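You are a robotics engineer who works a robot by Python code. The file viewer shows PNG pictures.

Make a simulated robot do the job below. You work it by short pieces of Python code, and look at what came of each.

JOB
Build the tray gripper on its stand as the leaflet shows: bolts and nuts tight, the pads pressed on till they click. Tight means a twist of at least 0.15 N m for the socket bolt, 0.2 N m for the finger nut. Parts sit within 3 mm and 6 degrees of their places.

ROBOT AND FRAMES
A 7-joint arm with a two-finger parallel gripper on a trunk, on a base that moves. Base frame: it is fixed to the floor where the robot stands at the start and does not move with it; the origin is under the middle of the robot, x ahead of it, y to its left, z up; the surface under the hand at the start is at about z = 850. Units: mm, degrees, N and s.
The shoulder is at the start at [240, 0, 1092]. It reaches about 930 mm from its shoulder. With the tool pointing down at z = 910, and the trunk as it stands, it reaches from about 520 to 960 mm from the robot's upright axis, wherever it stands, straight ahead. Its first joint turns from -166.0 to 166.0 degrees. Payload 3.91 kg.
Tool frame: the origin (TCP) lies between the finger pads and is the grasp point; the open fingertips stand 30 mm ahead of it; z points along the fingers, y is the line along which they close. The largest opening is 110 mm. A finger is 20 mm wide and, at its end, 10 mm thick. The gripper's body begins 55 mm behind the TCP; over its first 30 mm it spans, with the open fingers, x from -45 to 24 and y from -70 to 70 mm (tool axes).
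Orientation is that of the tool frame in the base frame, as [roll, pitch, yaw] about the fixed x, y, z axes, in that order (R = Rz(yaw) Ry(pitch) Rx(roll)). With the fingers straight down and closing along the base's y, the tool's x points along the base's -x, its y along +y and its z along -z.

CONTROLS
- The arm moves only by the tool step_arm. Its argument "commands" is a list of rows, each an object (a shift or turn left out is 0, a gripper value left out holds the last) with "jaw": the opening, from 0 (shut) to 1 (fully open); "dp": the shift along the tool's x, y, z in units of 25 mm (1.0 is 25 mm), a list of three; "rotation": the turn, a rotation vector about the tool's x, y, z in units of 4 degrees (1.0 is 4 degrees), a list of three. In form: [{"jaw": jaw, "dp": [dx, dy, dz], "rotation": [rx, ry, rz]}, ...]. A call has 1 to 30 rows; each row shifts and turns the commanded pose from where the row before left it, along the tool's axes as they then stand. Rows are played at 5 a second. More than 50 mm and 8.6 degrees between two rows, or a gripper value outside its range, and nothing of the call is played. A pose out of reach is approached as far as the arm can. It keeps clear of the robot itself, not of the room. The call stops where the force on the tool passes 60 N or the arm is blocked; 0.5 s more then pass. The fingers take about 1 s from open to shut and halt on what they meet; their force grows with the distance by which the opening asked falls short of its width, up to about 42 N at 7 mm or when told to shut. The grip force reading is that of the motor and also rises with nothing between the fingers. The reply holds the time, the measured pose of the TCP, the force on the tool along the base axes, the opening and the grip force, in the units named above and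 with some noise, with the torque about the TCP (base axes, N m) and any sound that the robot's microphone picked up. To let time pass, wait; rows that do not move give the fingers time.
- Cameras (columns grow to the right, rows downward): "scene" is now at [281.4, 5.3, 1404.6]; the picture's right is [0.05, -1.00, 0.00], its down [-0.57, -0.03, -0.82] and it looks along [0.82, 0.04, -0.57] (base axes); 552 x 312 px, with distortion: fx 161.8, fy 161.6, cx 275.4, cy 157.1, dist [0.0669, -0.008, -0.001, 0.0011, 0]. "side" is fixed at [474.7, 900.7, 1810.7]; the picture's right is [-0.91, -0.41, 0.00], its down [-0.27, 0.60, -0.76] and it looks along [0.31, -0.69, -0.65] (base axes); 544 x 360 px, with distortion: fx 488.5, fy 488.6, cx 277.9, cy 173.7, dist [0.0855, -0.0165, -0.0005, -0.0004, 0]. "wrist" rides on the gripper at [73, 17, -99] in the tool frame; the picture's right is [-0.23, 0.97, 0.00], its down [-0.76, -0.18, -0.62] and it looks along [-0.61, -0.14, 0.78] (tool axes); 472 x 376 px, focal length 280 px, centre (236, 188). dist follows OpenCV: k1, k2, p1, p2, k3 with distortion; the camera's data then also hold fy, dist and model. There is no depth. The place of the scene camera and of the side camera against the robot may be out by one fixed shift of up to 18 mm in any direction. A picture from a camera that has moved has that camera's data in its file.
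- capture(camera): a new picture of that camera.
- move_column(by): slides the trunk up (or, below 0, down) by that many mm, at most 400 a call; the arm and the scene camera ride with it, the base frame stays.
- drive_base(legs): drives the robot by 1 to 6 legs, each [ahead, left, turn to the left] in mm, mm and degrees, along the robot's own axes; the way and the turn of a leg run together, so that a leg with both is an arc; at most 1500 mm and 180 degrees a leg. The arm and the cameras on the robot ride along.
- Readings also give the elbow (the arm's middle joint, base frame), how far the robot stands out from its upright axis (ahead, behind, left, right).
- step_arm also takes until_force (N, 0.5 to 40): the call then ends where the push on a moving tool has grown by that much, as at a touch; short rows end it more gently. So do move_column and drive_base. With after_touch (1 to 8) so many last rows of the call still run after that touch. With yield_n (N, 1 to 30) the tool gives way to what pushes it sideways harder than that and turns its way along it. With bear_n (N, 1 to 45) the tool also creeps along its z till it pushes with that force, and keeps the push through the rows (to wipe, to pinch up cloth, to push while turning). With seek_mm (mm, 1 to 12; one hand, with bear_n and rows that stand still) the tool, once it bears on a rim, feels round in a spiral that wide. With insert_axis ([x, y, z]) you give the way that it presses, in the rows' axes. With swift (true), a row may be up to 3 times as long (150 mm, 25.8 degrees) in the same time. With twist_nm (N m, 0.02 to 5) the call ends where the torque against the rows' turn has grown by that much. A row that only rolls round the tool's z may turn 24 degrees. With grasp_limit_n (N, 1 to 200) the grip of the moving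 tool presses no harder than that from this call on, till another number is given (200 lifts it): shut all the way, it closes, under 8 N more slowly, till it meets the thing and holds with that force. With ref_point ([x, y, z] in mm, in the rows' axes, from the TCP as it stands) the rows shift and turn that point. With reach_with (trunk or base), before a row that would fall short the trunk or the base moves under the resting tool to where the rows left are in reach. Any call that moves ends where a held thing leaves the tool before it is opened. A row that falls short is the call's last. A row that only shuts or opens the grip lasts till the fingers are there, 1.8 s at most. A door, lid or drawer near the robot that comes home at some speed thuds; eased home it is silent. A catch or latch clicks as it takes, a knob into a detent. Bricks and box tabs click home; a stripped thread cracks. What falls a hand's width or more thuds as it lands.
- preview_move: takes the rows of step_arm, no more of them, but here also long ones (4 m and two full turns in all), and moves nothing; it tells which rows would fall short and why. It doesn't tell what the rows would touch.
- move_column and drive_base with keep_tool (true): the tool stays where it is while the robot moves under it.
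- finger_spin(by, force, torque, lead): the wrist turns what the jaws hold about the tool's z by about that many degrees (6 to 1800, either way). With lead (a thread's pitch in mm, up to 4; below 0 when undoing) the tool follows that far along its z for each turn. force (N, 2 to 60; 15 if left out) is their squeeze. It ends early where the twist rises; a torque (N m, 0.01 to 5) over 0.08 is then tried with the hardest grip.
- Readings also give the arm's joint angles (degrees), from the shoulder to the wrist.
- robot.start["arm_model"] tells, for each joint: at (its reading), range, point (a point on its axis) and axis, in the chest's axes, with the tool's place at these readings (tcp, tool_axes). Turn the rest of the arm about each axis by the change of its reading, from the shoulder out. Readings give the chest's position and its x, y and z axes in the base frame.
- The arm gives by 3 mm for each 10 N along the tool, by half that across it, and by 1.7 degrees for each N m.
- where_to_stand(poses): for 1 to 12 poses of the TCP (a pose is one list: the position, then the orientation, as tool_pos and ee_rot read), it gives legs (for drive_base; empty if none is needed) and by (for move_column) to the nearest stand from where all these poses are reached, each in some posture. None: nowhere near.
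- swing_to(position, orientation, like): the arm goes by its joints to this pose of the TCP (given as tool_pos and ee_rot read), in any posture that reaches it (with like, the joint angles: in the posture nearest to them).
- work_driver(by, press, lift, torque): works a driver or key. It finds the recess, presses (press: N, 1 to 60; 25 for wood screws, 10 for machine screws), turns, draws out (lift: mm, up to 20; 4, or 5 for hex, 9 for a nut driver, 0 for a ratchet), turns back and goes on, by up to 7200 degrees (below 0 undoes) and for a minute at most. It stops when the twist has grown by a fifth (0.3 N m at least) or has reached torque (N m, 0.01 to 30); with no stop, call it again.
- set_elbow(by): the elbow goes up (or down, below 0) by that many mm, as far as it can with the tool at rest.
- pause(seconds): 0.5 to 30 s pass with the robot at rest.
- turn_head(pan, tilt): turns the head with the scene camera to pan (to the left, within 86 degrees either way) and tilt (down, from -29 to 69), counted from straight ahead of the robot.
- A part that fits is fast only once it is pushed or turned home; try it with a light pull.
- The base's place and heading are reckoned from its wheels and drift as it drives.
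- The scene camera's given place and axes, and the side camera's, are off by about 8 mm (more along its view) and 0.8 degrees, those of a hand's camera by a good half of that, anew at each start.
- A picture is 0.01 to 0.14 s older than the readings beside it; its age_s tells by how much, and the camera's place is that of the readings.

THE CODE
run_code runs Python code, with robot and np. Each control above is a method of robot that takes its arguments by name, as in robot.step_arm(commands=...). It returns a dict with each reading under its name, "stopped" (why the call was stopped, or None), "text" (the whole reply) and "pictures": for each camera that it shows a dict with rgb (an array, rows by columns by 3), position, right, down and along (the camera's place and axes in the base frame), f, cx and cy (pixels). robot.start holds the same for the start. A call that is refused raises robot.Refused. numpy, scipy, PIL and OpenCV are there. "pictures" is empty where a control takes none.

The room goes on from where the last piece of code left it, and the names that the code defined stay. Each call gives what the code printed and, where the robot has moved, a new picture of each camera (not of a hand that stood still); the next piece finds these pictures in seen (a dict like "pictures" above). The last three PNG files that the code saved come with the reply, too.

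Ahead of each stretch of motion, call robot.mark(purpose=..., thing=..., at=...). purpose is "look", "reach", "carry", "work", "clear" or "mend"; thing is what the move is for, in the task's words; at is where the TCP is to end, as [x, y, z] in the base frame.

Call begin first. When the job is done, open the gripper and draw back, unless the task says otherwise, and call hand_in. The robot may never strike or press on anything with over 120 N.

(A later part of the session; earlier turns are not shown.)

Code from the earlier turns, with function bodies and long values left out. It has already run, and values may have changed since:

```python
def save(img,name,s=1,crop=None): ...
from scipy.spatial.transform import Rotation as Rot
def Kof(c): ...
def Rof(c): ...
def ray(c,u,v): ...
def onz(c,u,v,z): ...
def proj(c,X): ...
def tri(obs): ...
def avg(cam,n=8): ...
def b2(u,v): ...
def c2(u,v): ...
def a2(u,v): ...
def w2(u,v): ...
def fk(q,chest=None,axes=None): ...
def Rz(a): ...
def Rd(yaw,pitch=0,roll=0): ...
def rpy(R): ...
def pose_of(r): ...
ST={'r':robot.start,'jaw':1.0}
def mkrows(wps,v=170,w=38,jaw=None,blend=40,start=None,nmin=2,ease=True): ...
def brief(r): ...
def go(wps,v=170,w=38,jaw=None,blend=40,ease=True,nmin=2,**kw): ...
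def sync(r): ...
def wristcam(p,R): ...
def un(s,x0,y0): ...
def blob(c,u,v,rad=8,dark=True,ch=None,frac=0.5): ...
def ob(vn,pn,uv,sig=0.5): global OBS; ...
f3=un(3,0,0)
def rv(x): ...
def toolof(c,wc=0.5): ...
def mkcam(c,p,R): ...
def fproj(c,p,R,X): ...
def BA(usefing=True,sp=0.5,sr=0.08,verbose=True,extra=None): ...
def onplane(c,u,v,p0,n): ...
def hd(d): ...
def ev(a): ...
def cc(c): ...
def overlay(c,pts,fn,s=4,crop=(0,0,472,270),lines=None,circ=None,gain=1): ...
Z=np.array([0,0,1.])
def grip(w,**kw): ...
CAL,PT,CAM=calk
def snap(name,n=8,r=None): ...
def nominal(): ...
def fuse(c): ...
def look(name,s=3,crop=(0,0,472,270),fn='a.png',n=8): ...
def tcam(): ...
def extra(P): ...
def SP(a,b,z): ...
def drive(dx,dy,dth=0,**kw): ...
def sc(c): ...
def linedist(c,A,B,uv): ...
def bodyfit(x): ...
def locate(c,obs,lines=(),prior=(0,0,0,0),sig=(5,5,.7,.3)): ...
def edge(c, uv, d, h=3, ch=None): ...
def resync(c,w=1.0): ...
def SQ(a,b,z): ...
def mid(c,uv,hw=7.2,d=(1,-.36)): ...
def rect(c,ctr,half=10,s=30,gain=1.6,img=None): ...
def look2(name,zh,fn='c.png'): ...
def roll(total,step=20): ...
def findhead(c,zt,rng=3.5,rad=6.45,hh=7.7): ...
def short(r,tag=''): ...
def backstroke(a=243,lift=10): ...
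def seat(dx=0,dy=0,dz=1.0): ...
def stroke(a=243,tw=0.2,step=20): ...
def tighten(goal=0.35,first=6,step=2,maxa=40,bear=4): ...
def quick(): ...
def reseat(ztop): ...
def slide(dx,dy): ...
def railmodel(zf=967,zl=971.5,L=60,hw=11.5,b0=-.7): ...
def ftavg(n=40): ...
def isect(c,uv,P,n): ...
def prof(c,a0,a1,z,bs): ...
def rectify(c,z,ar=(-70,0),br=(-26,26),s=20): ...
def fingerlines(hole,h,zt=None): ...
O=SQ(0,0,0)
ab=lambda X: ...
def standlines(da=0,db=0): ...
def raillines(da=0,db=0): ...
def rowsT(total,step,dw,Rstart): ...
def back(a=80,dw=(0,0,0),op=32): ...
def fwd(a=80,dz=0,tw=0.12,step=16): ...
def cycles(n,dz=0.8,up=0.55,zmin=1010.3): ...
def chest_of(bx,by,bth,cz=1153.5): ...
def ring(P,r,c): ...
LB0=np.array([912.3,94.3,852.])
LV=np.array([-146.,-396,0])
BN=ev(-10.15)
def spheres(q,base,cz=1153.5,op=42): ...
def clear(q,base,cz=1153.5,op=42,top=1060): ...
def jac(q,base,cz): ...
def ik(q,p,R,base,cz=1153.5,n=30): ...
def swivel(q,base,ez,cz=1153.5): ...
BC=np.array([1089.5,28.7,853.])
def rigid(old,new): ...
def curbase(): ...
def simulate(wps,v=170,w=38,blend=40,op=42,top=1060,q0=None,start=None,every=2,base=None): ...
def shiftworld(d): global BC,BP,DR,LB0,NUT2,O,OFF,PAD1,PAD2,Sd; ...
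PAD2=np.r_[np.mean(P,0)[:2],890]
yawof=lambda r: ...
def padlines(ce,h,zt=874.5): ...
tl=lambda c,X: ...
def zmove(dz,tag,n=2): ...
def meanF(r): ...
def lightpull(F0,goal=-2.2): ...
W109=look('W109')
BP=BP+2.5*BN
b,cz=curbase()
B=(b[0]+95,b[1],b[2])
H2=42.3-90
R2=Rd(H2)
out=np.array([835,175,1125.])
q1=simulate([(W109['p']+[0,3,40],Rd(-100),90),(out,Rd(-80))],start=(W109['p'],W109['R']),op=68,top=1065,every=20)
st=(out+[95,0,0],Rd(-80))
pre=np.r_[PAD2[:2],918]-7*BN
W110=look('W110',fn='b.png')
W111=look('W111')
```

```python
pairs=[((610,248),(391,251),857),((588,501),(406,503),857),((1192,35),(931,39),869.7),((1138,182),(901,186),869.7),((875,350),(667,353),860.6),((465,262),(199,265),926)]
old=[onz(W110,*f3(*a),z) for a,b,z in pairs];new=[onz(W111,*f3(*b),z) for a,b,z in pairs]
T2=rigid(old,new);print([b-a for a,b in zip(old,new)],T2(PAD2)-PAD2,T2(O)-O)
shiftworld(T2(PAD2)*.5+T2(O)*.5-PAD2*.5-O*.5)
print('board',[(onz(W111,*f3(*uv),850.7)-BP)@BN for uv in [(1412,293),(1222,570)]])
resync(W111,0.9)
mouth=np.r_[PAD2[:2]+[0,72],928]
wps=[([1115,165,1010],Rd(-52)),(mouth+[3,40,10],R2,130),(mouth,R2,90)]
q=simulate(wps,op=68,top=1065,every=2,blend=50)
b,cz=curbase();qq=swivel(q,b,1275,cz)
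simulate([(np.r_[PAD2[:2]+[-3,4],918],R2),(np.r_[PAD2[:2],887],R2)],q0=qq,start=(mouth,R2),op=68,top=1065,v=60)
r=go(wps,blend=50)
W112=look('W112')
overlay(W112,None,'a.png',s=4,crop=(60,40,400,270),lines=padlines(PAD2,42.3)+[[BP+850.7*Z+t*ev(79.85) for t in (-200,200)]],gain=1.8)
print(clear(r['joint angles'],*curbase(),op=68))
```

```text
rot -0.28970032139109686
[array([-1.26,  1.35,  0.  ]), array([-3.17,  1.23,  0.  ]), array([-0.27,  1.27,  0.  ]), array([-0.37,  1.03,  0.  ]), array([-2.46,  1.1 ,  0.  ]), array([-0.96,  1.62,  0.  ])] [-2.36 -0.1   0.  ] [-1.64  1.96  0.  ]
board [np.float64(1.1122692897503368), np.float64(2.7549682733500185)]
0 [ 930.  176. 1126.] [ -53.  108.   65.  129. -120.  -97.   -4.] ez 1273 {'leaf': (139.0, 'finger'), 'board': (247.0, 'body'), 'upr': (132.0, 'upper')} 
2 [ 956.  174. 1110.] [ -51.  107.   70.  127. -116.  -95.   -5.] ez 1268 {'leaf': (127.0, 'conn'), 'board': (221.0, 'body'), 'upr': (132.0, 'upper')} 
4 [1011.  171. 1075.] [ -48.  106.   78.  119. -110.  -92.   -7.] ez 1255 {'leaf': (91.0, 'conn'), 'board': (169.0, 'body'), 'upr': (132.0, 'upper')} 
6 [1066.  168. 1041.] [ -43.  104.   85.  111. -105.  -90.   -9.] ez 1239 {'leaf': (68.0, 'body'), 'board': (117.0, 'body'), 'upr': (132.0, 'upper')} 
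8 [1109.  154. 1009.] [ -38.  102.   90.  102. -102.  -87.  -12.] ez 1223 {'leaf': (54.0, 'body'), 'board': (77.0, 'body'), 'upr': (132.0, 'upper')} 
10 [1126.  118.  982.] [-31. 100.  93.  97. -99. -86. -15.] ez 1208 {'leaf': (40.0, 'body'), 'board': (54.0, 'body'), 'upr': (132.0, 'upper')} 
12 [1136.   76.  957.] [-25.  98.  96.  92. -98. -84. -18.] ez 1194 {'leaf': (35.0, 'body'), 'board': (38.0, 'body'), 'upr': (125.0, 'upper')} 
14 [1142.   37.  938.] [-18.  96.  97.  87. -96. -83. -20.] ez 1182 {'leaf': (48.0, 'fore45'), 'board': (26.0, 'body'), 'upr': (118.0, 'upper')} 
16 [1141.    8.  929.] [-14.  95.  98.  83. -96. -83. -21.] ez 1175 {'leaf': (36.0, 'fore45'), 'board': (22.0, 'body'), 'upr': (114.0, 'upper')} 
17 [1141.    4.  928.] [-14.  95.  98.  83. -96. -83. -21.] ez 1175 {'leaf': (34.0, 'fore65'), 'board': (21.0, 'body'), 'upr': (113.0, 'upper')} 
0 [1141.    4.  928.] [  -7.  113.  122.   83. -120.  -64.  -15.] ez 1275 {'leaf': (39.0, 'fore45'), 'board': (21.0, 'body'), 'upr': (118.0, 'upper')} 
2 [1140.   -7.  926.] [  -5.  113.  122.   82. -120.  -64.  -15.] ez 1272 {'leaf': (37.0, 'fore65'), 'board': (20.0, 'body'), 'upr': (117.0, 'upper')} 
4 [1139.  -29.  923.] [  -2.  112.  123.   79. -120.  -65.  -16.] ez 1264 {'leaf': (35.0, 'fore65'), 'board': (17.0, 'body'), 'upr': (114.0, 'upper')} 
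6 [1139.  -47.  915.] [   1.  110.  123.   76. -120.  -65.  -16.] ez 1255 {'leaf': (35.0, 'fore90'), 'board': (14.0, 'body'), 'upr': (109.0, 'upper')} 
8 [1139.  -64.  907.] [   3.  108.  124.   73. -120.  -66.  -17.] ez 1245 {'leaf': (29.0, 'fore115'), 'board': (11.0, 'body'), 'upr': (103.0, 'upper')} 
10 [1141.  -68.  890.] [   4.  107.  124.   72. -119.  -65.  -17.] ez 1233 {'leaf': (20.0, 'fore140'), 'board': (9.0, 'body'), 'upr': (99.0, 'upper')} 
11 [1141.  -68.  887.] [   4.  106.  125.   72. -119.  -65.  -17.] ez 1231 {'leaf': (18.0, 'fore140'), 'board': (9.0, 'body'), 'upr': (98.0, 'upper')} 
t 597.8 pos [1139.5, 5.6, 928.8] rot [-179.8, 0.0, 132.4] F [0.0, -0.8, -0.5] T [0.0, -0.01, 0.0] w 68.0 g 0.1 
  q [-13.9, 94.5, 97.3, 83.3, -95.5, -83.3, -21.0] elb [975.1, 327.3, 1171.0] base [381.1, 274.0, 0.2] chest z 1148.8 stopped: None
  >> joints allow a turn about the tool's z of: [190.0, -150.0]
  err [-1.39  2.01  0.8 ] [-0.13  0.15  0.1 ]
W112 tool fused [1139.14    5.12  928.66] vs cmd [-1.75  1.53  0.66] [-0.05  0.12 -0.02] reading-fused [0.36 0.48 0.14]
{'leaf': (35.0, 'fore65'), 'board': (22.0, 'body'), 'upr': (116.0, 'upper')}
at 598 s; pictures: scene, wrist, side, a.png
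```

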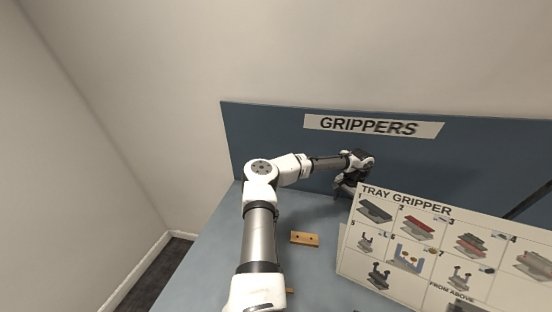

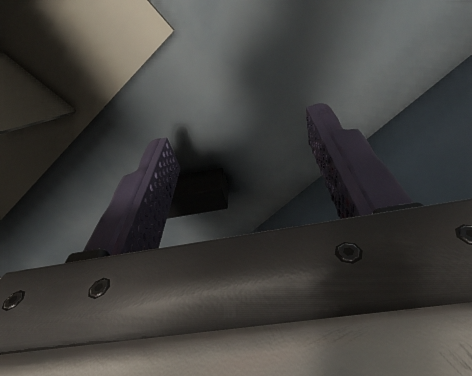

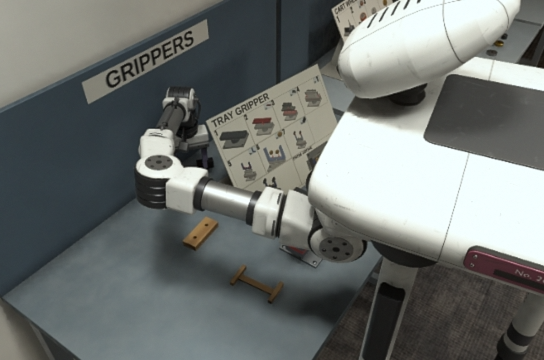

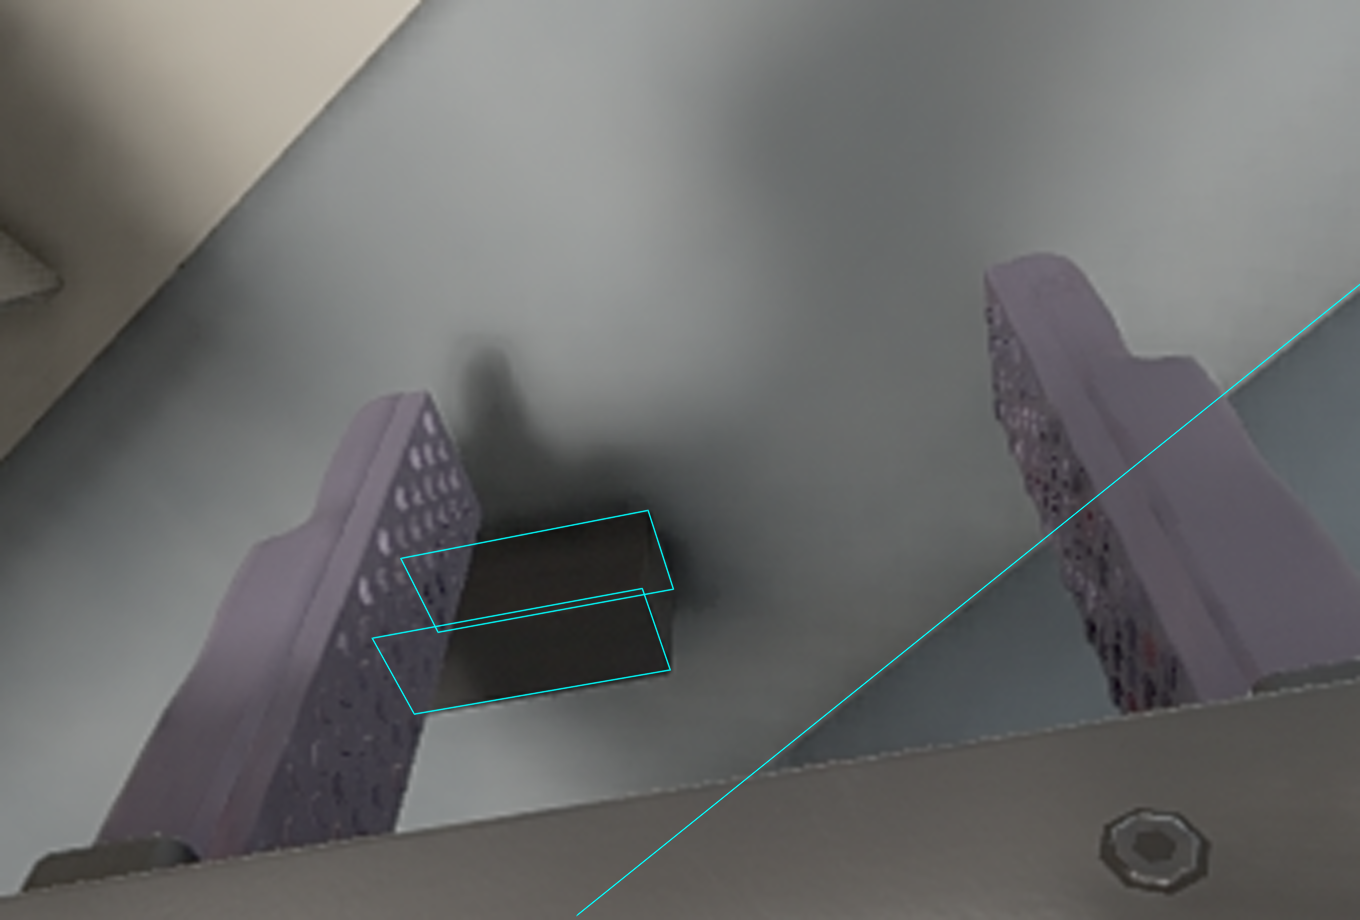

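```python
c=avg('wrist',24);W112['rgbf']=c['rgbf'];W112['rgb']=c['rgb']
BC2=BC+LV
overlay(W112,[BC],'a.png',s=5,crop=(0,0,240,240),gain=2.4,lines=[[LB0+t*LV for t in np.linspace(0,1,20)]])
for z in (853,900,950): print(z,[onz(W112,*uv,z) for uv in [(75,111),(0,54),(0,131)]])
print(W112['position'])
overlay(W111,None,'b.png',s=8,crop=(215,95,375,235),gain=2.4)
```

```text
853 [array([1049.01,  -50.2 ,  853.  ]), array([1005.5 ,  -35.23,  853.  ]), array([1006.81,  -90.11,  853.  ])]
900 [array([1064.04,  -18.69,  900.  ]), array([1032.36,   -7.78,  900.  ]), array([1033.32,  -47.75,  900.  ])]
950 [array([1080.03,   14.83,  950.  ]), array([1060.93,   21.41,  950.  ]), array([1061.51,   -2.69,  950.  ])]
[1104.31   65.72 1025.9 ]
at 598 s; pictures: a.png, b.png
```

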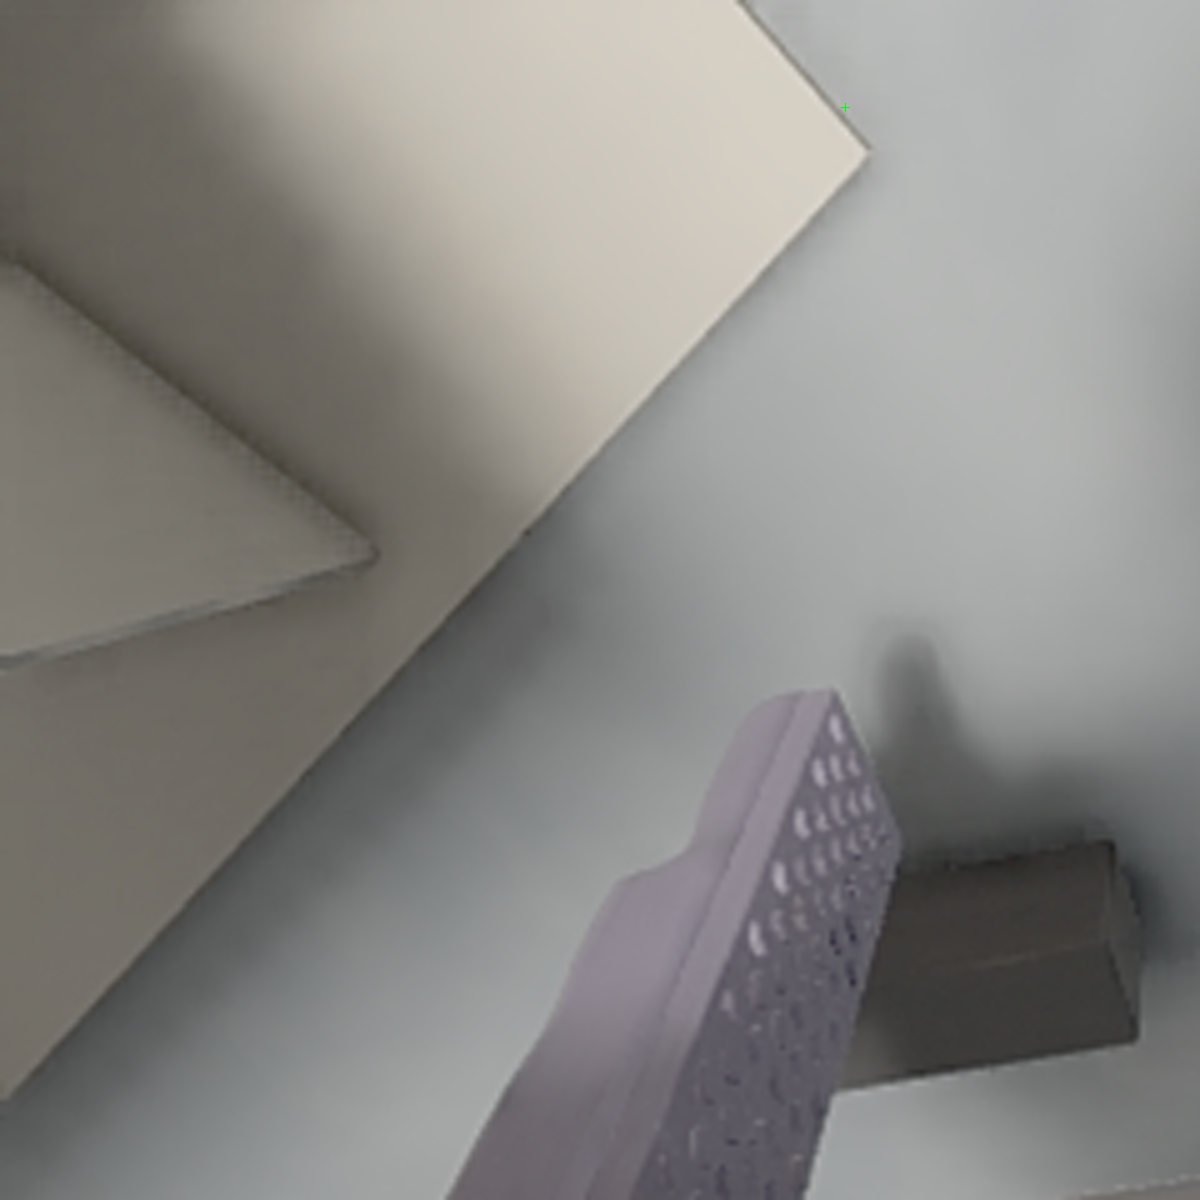

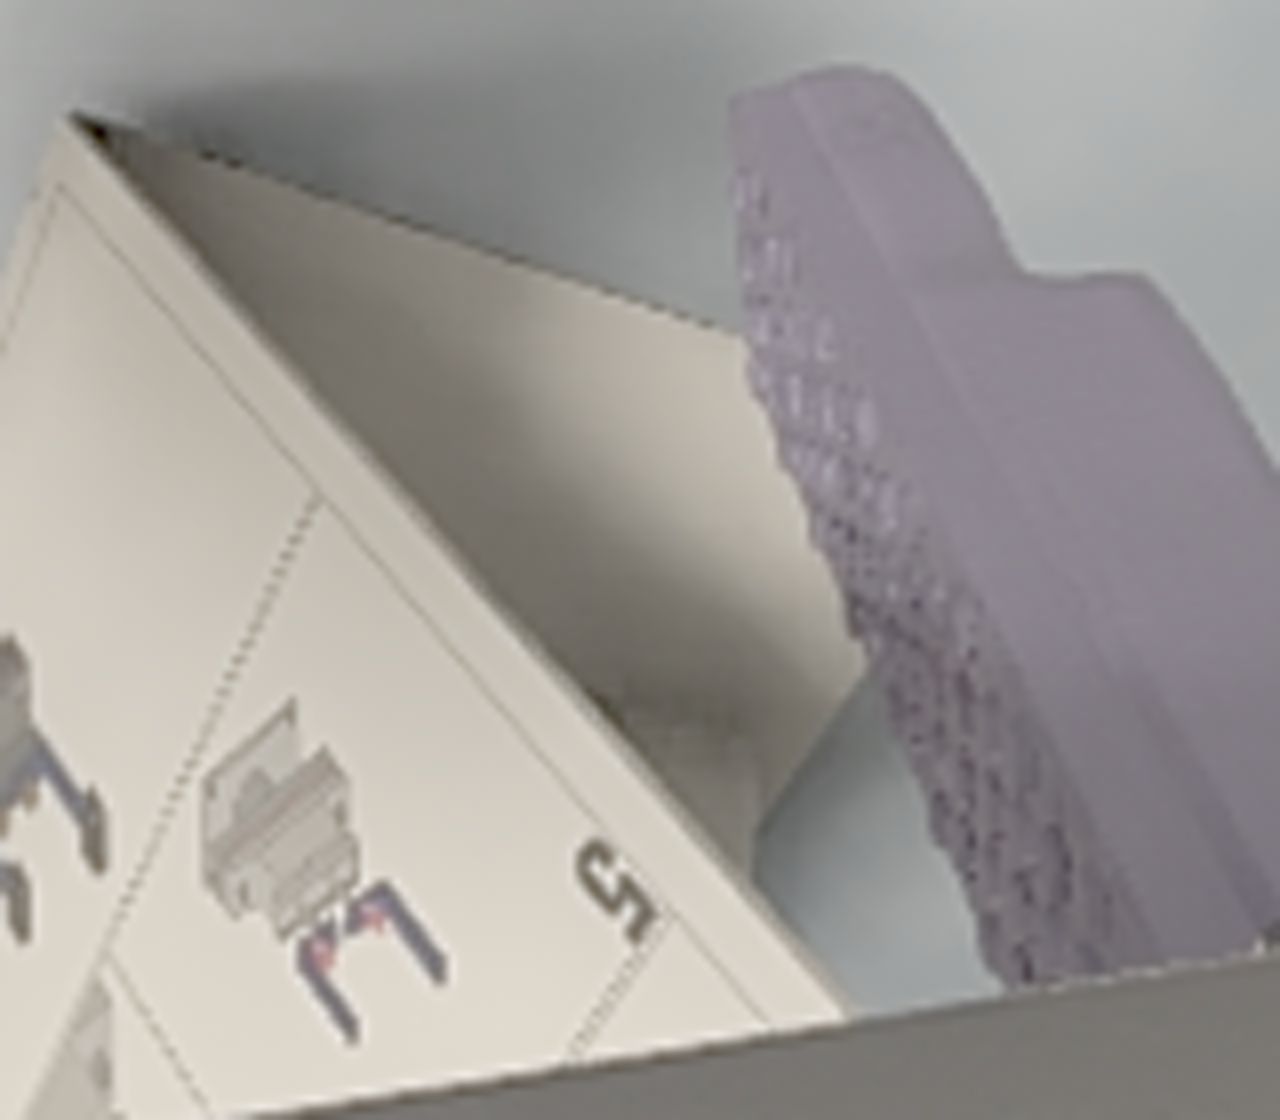

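```python
gq=un(5,0,0)
print('corner',onz(W112,*gq(871,151),853)-BC, 'in W110',onz(W110,*f3(1214,445),853)-BC)
Pq=[onz(W112,*gq(1139,1041),874.5),onz(W112,*gq(835,1092),874.5),onz(W112,*gq(1115,840),850.7),onz(W112,*gq(900,880),850.7)]
print(Pq,hd(Pq[0]-Pq[1]),hd(Pq[2]-Pq[3]))
h=42.4;e=ev(h);n=ev(h+90)
ce=((Pq[0]-24.7*e+9.75*n)+(Pq[2]-24.7*e-9.75*n))/2;print(ce,PAD2)
r=robot.set_elbow(by=135);ST['r']=r;brief(r)
W113=look('W113')
resync(W113,0.7)
R2=Rd(h-90)
wps=[(np.r_[ce[:2]+[-3,3],919],R2),(np.r_[ce[:2]+[-1,1],912],R2,30)]
simulate(wps+[(np.r_[ce[:2],888],R2)],op=68,top=1065,v=70,blend=8)
```

```text
corner [ 3.98 -2.58  0.  ] in W110 [ 4.74 -3.72  0.  ]
[array([1166.53,  -59.38,  874.5 ]), array([1131.28,  -91.1 ,  874.5 ]), array([1153.74,  -44.39,  850.7 ]), array([1128.14,  -67.26,  850.7 ])] 41.97983514839465 41.785495803851425
[1141.9   -68.54  862.6 ] [1140.89  -68.41  890.  ]
t 599.3 pos [1139.8, 5.8, 928.7] rot [-179.8, 0.1, 132.4] F [0.2, 0.0, 0.0] T [-0.03, -0.02, 0.04] w 68.0 g 0.0 
  q [-1.0, 120.3, 134.5, 83.3, -133.0, -57.0, -8.6] elb [942.2, 255.6, 1310.0] base [381.1, 274.0, 0.2] chest z 1149.2 stopped: None
W113 tool fused [1139.45    5.3   928.58] vs cmd [-1.44  1.7   0.58] [-0.13  0.05 -0.02] reading-fused [0.35 0.5  0.12]
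0 [1140.    5.  928.] [  -1.  120.  135.   83. -133.  -57.   -9.] ez 1309 {'leaf': (39.0, 'fore45'), 'board': (23.0, 'body'), 'upr': (119.0, 'upper')} 
2 [1140.   -7.  927.] [   1.  120.  135.   82. -133.  -57.   -9.] ez 1305 {'leaf': (39.0, 'fore65'), 'board': (21.0, 'body'), 'upr': (117.0, 'upper')} 
4 [1139.  -32.  923.] [   4.  118.  135.   79. -133.  -59.  -11.] ez 1295 {'leaf': (39.0, 'fore65'), 'board': (17.0, 'body'), 'upr': (114.0, 'upper')} 
6 [1139.  -57.  920.] [   7.  116.  135.   75. -133.  -60.  -11.] ez 1284 {'leaf': (43.0, 'fore65'), 'board': (13.0, 'body'), 'upr': (109.0, 'upper')} 
8 [1141.  -67.  911.] [   9.  114.  136.   72. -133.  -60.  -12.] ez 1274 {'leaf': (39.0, 'fore115'), 'board': (9.0, 'body'), 'upr': (104.0, 'upper')} 
10 [1142.  -68.  891.] [  10.  112.  136.   72. -132.  -59.  -12.] ez 1262 {'leaf': (27.0, 'fore115'), 'board': (8.0, 'body'), 'upr': (100.0, 'upper')} 
11 [1142.  -69.  888.] [  10.  112.  137.   71. -132.  -59.  -12.] ez 1260 {'leaf': (26.0, 'fore115'), 'board': (8.0, 'body'), 'upr': (100.0, 'upper')}
at 599 s; pictures: scene, wrist, side, a.png
```

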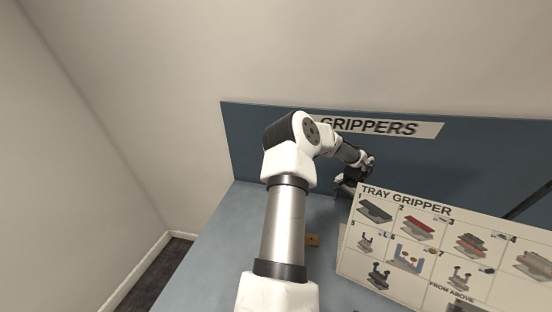

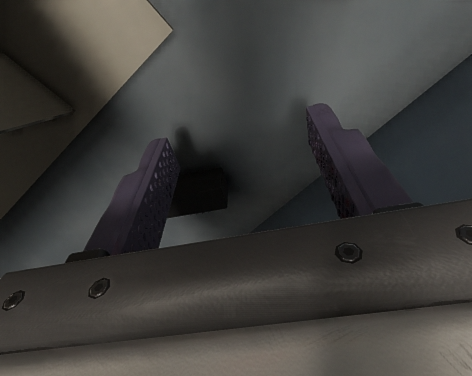

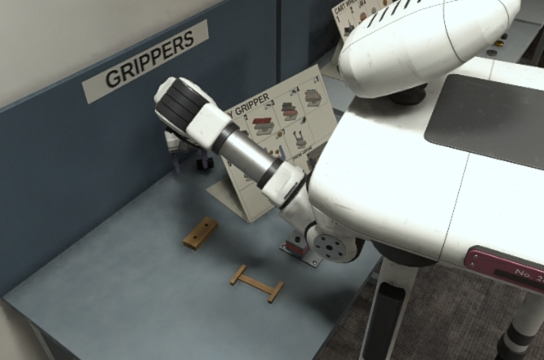

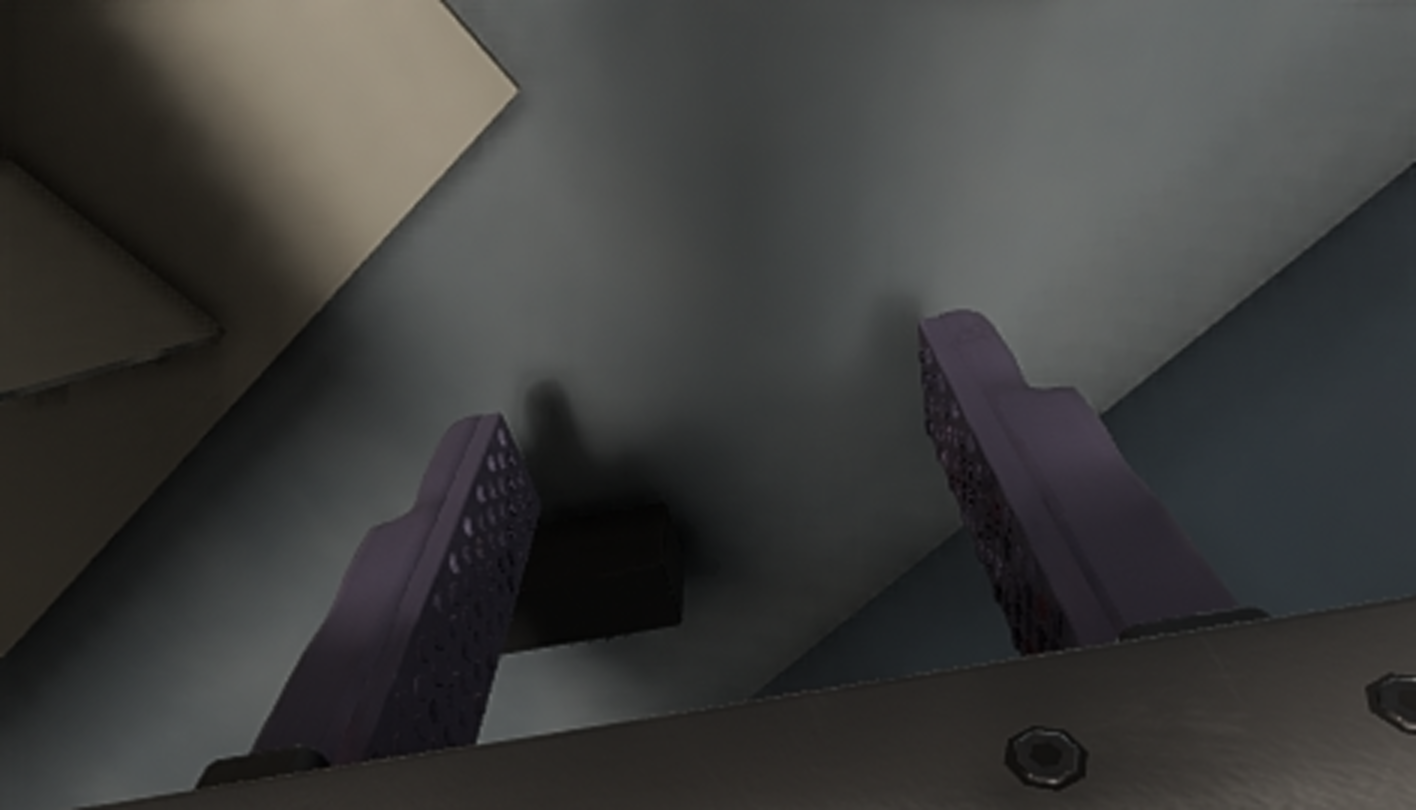

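```python
R2=Rd(42.0-90)
r=go([(np.r_[ce[:2]+[-3.5,1],916],R2)],v=80)
print(clear(r['joint angles'],*curbase(),op=68))
if not r['stopped'] and np.linalg.norm(r['contact_force'])<2.5:
    W114=look('W114');resync(W114,0.6)
    r=go([(np.r_[ce[:2]+[-.7,-.3],903],R2),(np.r_[ce[:2]+[-.7,-.3],887],R2)],v=24,blend=4,until_force=5)
    print(clear(r['joint angles'],*curbase(),op=68))
W115=look('W115')
overlay(W115,None,'a.png',s=5,crop=(100,60,400,240),lines=padlines(W115['p'],hd(W115['R'][:,1])),gain=2.2)
```

```text
t 601.2 pos [1139.5, -68.7, 917.1] rot [-179.9, 0.0, 132.3] F [-0.1, 0.7, 0.5] T [0.01, -0.02, 0.01] w 68.0 g 0.1 
  q [2.1, 106.5, 118.8, 72.5, -116.2, -69.1, -17.6] elb [971.3, 227.7, 1234.7] base [381.1, 274.0, 0.2] chest z 1149.1 stopped: None
  >> joints allow a turn about the tool's z of: [190.0, -160.0]
  err [ 1.1  -1.16  1.1 ] [-0.07  0.07  0.3 ]
{'leaf': (33.0, 'fore115'), 'board': (9.0, 'body'), 'upr': (106.0, 'upper')}
W114 tool fused [1139.91  -68.98  916.92] vs cmd [ 1.51 -1.45  0.92] [-0.07  0.08  0.28] reading-fused [-0.41  0.28  0.18]
t 603.4 pos [1139.8, -68.8, 887.9] rot [179.9, -0.3, 131.8] F [0.2, 0.2, -0.6] T [0.04, 0.0, 0.01] w 68.0 g 0.1 
  q [3.0, 103.5, 119.6, 71.2, -114.0, -68.1, -17.5] elb [973.4, 225.3, 1217.4] base [381.1, 274.0, 0.2] chest z 1149.1 stopped: None
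  >> joints allow a turn about the tool's z of: [190.0, -160.0]
  err [-1.4   0.04  0.9 ] [ 0.29  0.13 -0.2 ]
{'leaf': (15.0, 'fore140'), 'board': (8.0, 'body'), 'upr': (100.0, 'upper')}
W115 tool fused [1140.62  -69.4   887.42] vs cmd [-0.58 -0.56  0.42] [ 0.37  0.1  -0.23] reading-fused [-0.82  0.6   0.48]
at 603 s; pictures: scene, wrist, side, a.png
```

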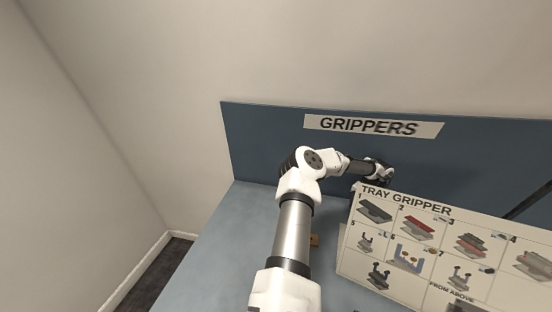

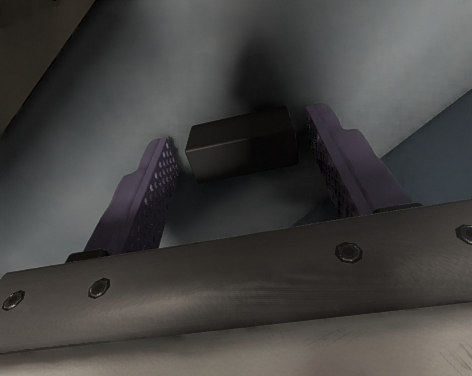

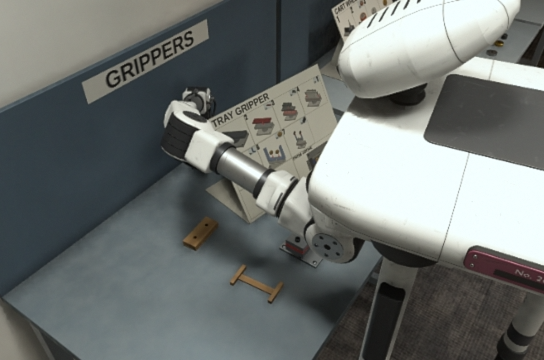

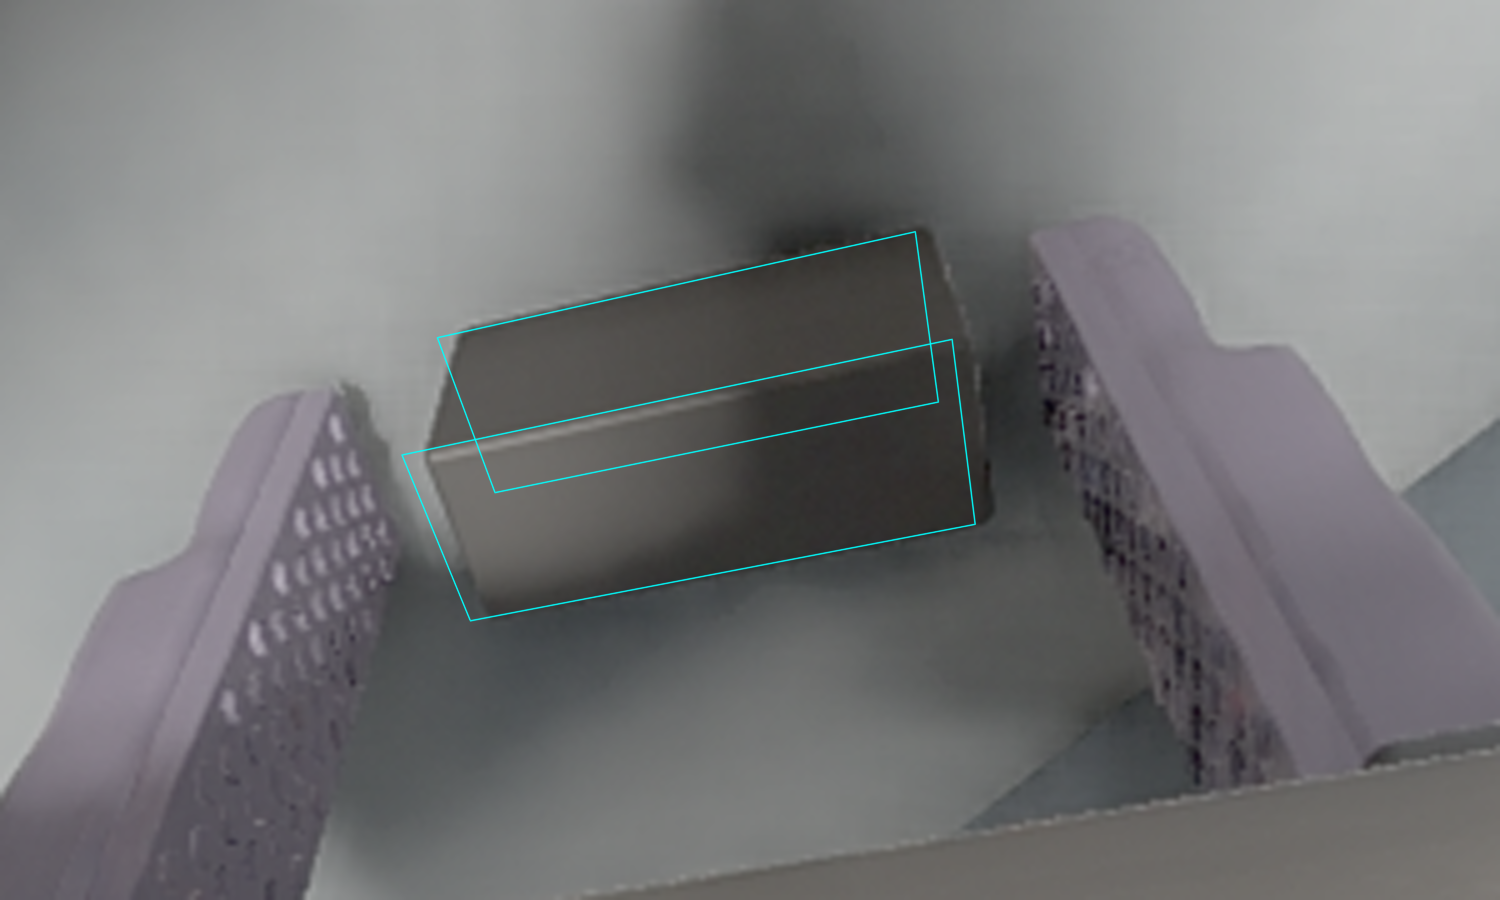

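```python
resync(W115,0.5);p=ST['p'].copy()
PH2=np.array([0.1,-0.2,W115['p'][2]-850.7])
UR=SQ(-60.3,-1.8,1058.5);R=Rd(-100.2);tp=UR-R@PH2+16*Z
wps=[(p+[-4,4,38],R2,70),(p+[-2,80,50],R2,130),(p+[0,150,80],R2),([1110,180,1030],Rd(-55)),([960,175,1115],Rd(-75)),([800,70,1125],Rd(-95)),(tp+[12,8,8],R,130),(tp,R,45)]
simulate(wps,blend=45,op=50,top=1065,every=2);rows=mkrows(wps,blend=45)[0];pv=robot.preview_move(commands=rows[:30]);print(len(rows),pv['text'])
```

```text
0 [1141.  -69.  887.] [   3.  104.  120.   71. -114.  -68.  -18.] ez 1216 {'leaf': (15.0, 'fore140'), 'board': (8.0, 'body'), 'upr': (97.0, 'upper')} 
2 [1140.  -68.  900.] [   2.  105.  119.   72. -114.  -68.  -18.] ez 1225 {'leaf': (22.0, 'fore115'), 'board': (10.0, 'body'), 'upr': (100.0, 'upper')} 
4 [1138.  -54.  923.] [  -0.  107.  118.   76. -115.  -69.  -18.] ez 1242 {'leaf': (36.0, 'fore115'), 'board': (14.0, 'body'), 'upr': (107.0, 'upper')} 
6 [1138.  -11.  934.] [  -7.  110.  117.   82. -116.  -68.  -17.] ez 1259 {'leaf': (39.0, 'fore65'), 'board': (21.0, 'body'), 'upr': (116.0, 'upper')} 
8 [1140.   44.  952.] [ -15.  114.  115.   88. -117.  -68.  -14.] ez 1279 {'leaf': (47.0, 'flange'), 'board': (30.0, 'body'), 'upr': (125.0, 'upper')} 
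10 [1133.  102.  981.] [ -24.  118.  113.   94. -118.  -68.   -9.] ez 1305 {'leaf': (35.0, 'body'), 'board': (45.0, 'body'), 'upr': (132.0, 'upper')} 
12 [1116.  155. 1015.] [ -34.  122.  108.  101. -120.  -69.   -2.] ez 1331 {'leaf': (58.0, 'body'), 'board': (69.0, 'body'), 'upr': (132.0, 'upper')} 
14 [1077.  178. 1048.] [ -43.  127.  101.  109. -123.  -70.    3.] ez 1358 {'leaf': (79.0, 'body'), 'board': (108.0, 'body'), 'upr': (132.0, 'upper')} 
16 [1020.  177. 1081.] [ -51.  131.   92.  118. -127.  -71.    7.] ez 1384 {'leaf': (95.0, 'conn'), 'board': (161.0, 'body'), 'upr': (132.0, 'upper')} 
18 [ 963.  169. 1109.] [ -58.  133.   81.  125. -131.  -73.   10.] ez 1400 {'leaf': (120.0, 'conn'), 'board': (214.0, 'body'), 'upr': (132.0, 'upper')} 
20 [ 907.  141. 1118.] [ -58.  134.   73.  131. -134.  -72.    9.] ez 1409 {'leaf': (117.0, 'finger'), 'board': (262.0, 'body'), 'upr': (115.0, 'finger')} 
22 [ 852.  104. 1122.] [ -54.  136.   67.  136. -138.  -71.    5.] ez 1419 {'leaf': (137.0, 'finger'), 'board': (310.0, 'body'), 'upr': (69.0, 'finger')} 
24 [ 800.   69. 1124.] [ -47.  139.   63.  138. -142.  -69.    2.] ez 1433 {'leaf': (168.0, 'finger'), 'board': (357.0, 'body'), 'upr': (56.0, 'finger')} 
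26 [ 758.   38. 1121.] [ -40.  144.   62.  138. -145.  -65.   -1.] ez 1450 {'leaf': (191.0, 'finger'), 'board': (394.0, 'body'), 'upr': (31.0, 'finger')} 
28 [ 730.   18. 1115.] [ -33.  148.   64.  137. -147.  -62.   -3.] ez 1462 {'leaf': (205.0, 'finger'), 'board': (418.0, 'body'), 'upr': (20.0, 'finger')} 
30 [ 724.   14. 1111.] [ -32.  149.   65.  138. -148.  -61.   -4.] ez 1466 {'leaf': (206.0, 'finger'), 'board': (423.0, 'body'), 'upr': (19.0, 'finger')} 
30 every row is in reach
at 603 s; pictures: scene, wrist, side
```

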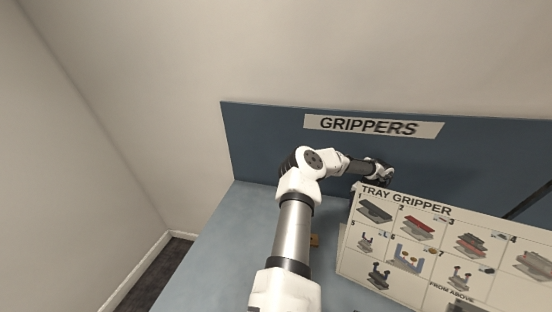

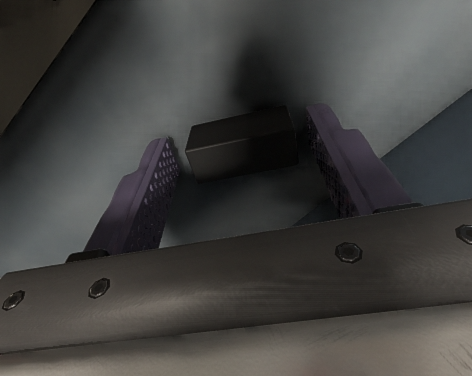

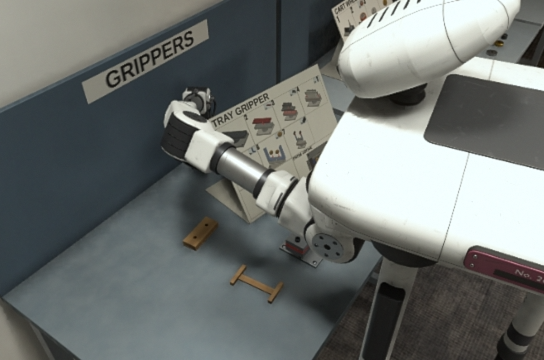

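```python
r=grip(0)
W116=look('W116',fn='b.png')
if 47<r['width']<51:
    robot.mark(purpose='carry',thing='second pad onto the right finger',at=[float(tp[0]),float(tp[1]),1077])
    r=go(wps,blend=45)
    W117=look('W117')
    pb=W117['p']+W117['R']@PH2;print('pad bottom',ab(pb))
    overlay(W117,[SQ(-24.3,-1.6,991.5),SQ(23.7,-1.6,991.5)],'a.png',s=5,crop=(100,0,400,240),lines=standlines(0,-1.2)[2:]+padlines(pb,hd(W117['R'][:,1]),pb[2]+23.8),gain=1.4)
```

```text
t 604.7 pos [1139.8, -68.9, 887.9] rot [179.9, -0.3, 131.8] F [-1.1, -0.7, -0.3] T [-0.02, 0.02, 0.01] w 48.8 g 41.6 
  q [3.0, 103.5, 119.6, 71.2, -114.0, -68.1, -17.5] elb [973.4, 225.3, 1217.4] base [381.1, 274.0, 0.2] chest z 1149.1 stopped: None
  >> mean force: [-0.18, -0.16, 0.02]
  >> joints allow a turn about the tool's z of: [190.0, -160.0]
W116 tool fused [1140.58  -69.46  887.43] vs cmd [-0.34 -0.33  0.21] [ 0.19  0.04 -0.12] reading-fused [-0.78  0.56  0.47]
t 611.1 pos [725.3, 13.3, 1109.2] rot [179.8, -0.1, 79.9] F [0.4, 0.0, -1.0] T [0.01, 0.01, 0.01] w 48.8 g 41.6 
  q [-7.6, 108.5, 63.4, 137.7, -121.7, -93.1, -35.2] elb [960.1, 286.2, 1279.4] base [381.1, 274.0, 0.2] chest z 1148.7 stopped: None
  >> joints allow a turn about the tool's z of: [220.0, -140.0]
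  err [ 1.38 -0.21 -2.02] [ 0.06 -0.21  0.1 ]
W117 tool fused [ 725.13   12.86 1109.12] vs cmd [ 1.22 -0.65 -2.1 ] [ 0.04 -0.24  0.08] reading-fused [0.17 0.44 0.08]
pad bottom [ -60.67   -3.25 1072.4 ]
at 611 s; pictures: scene, wrist, side, b.png, a.png
```

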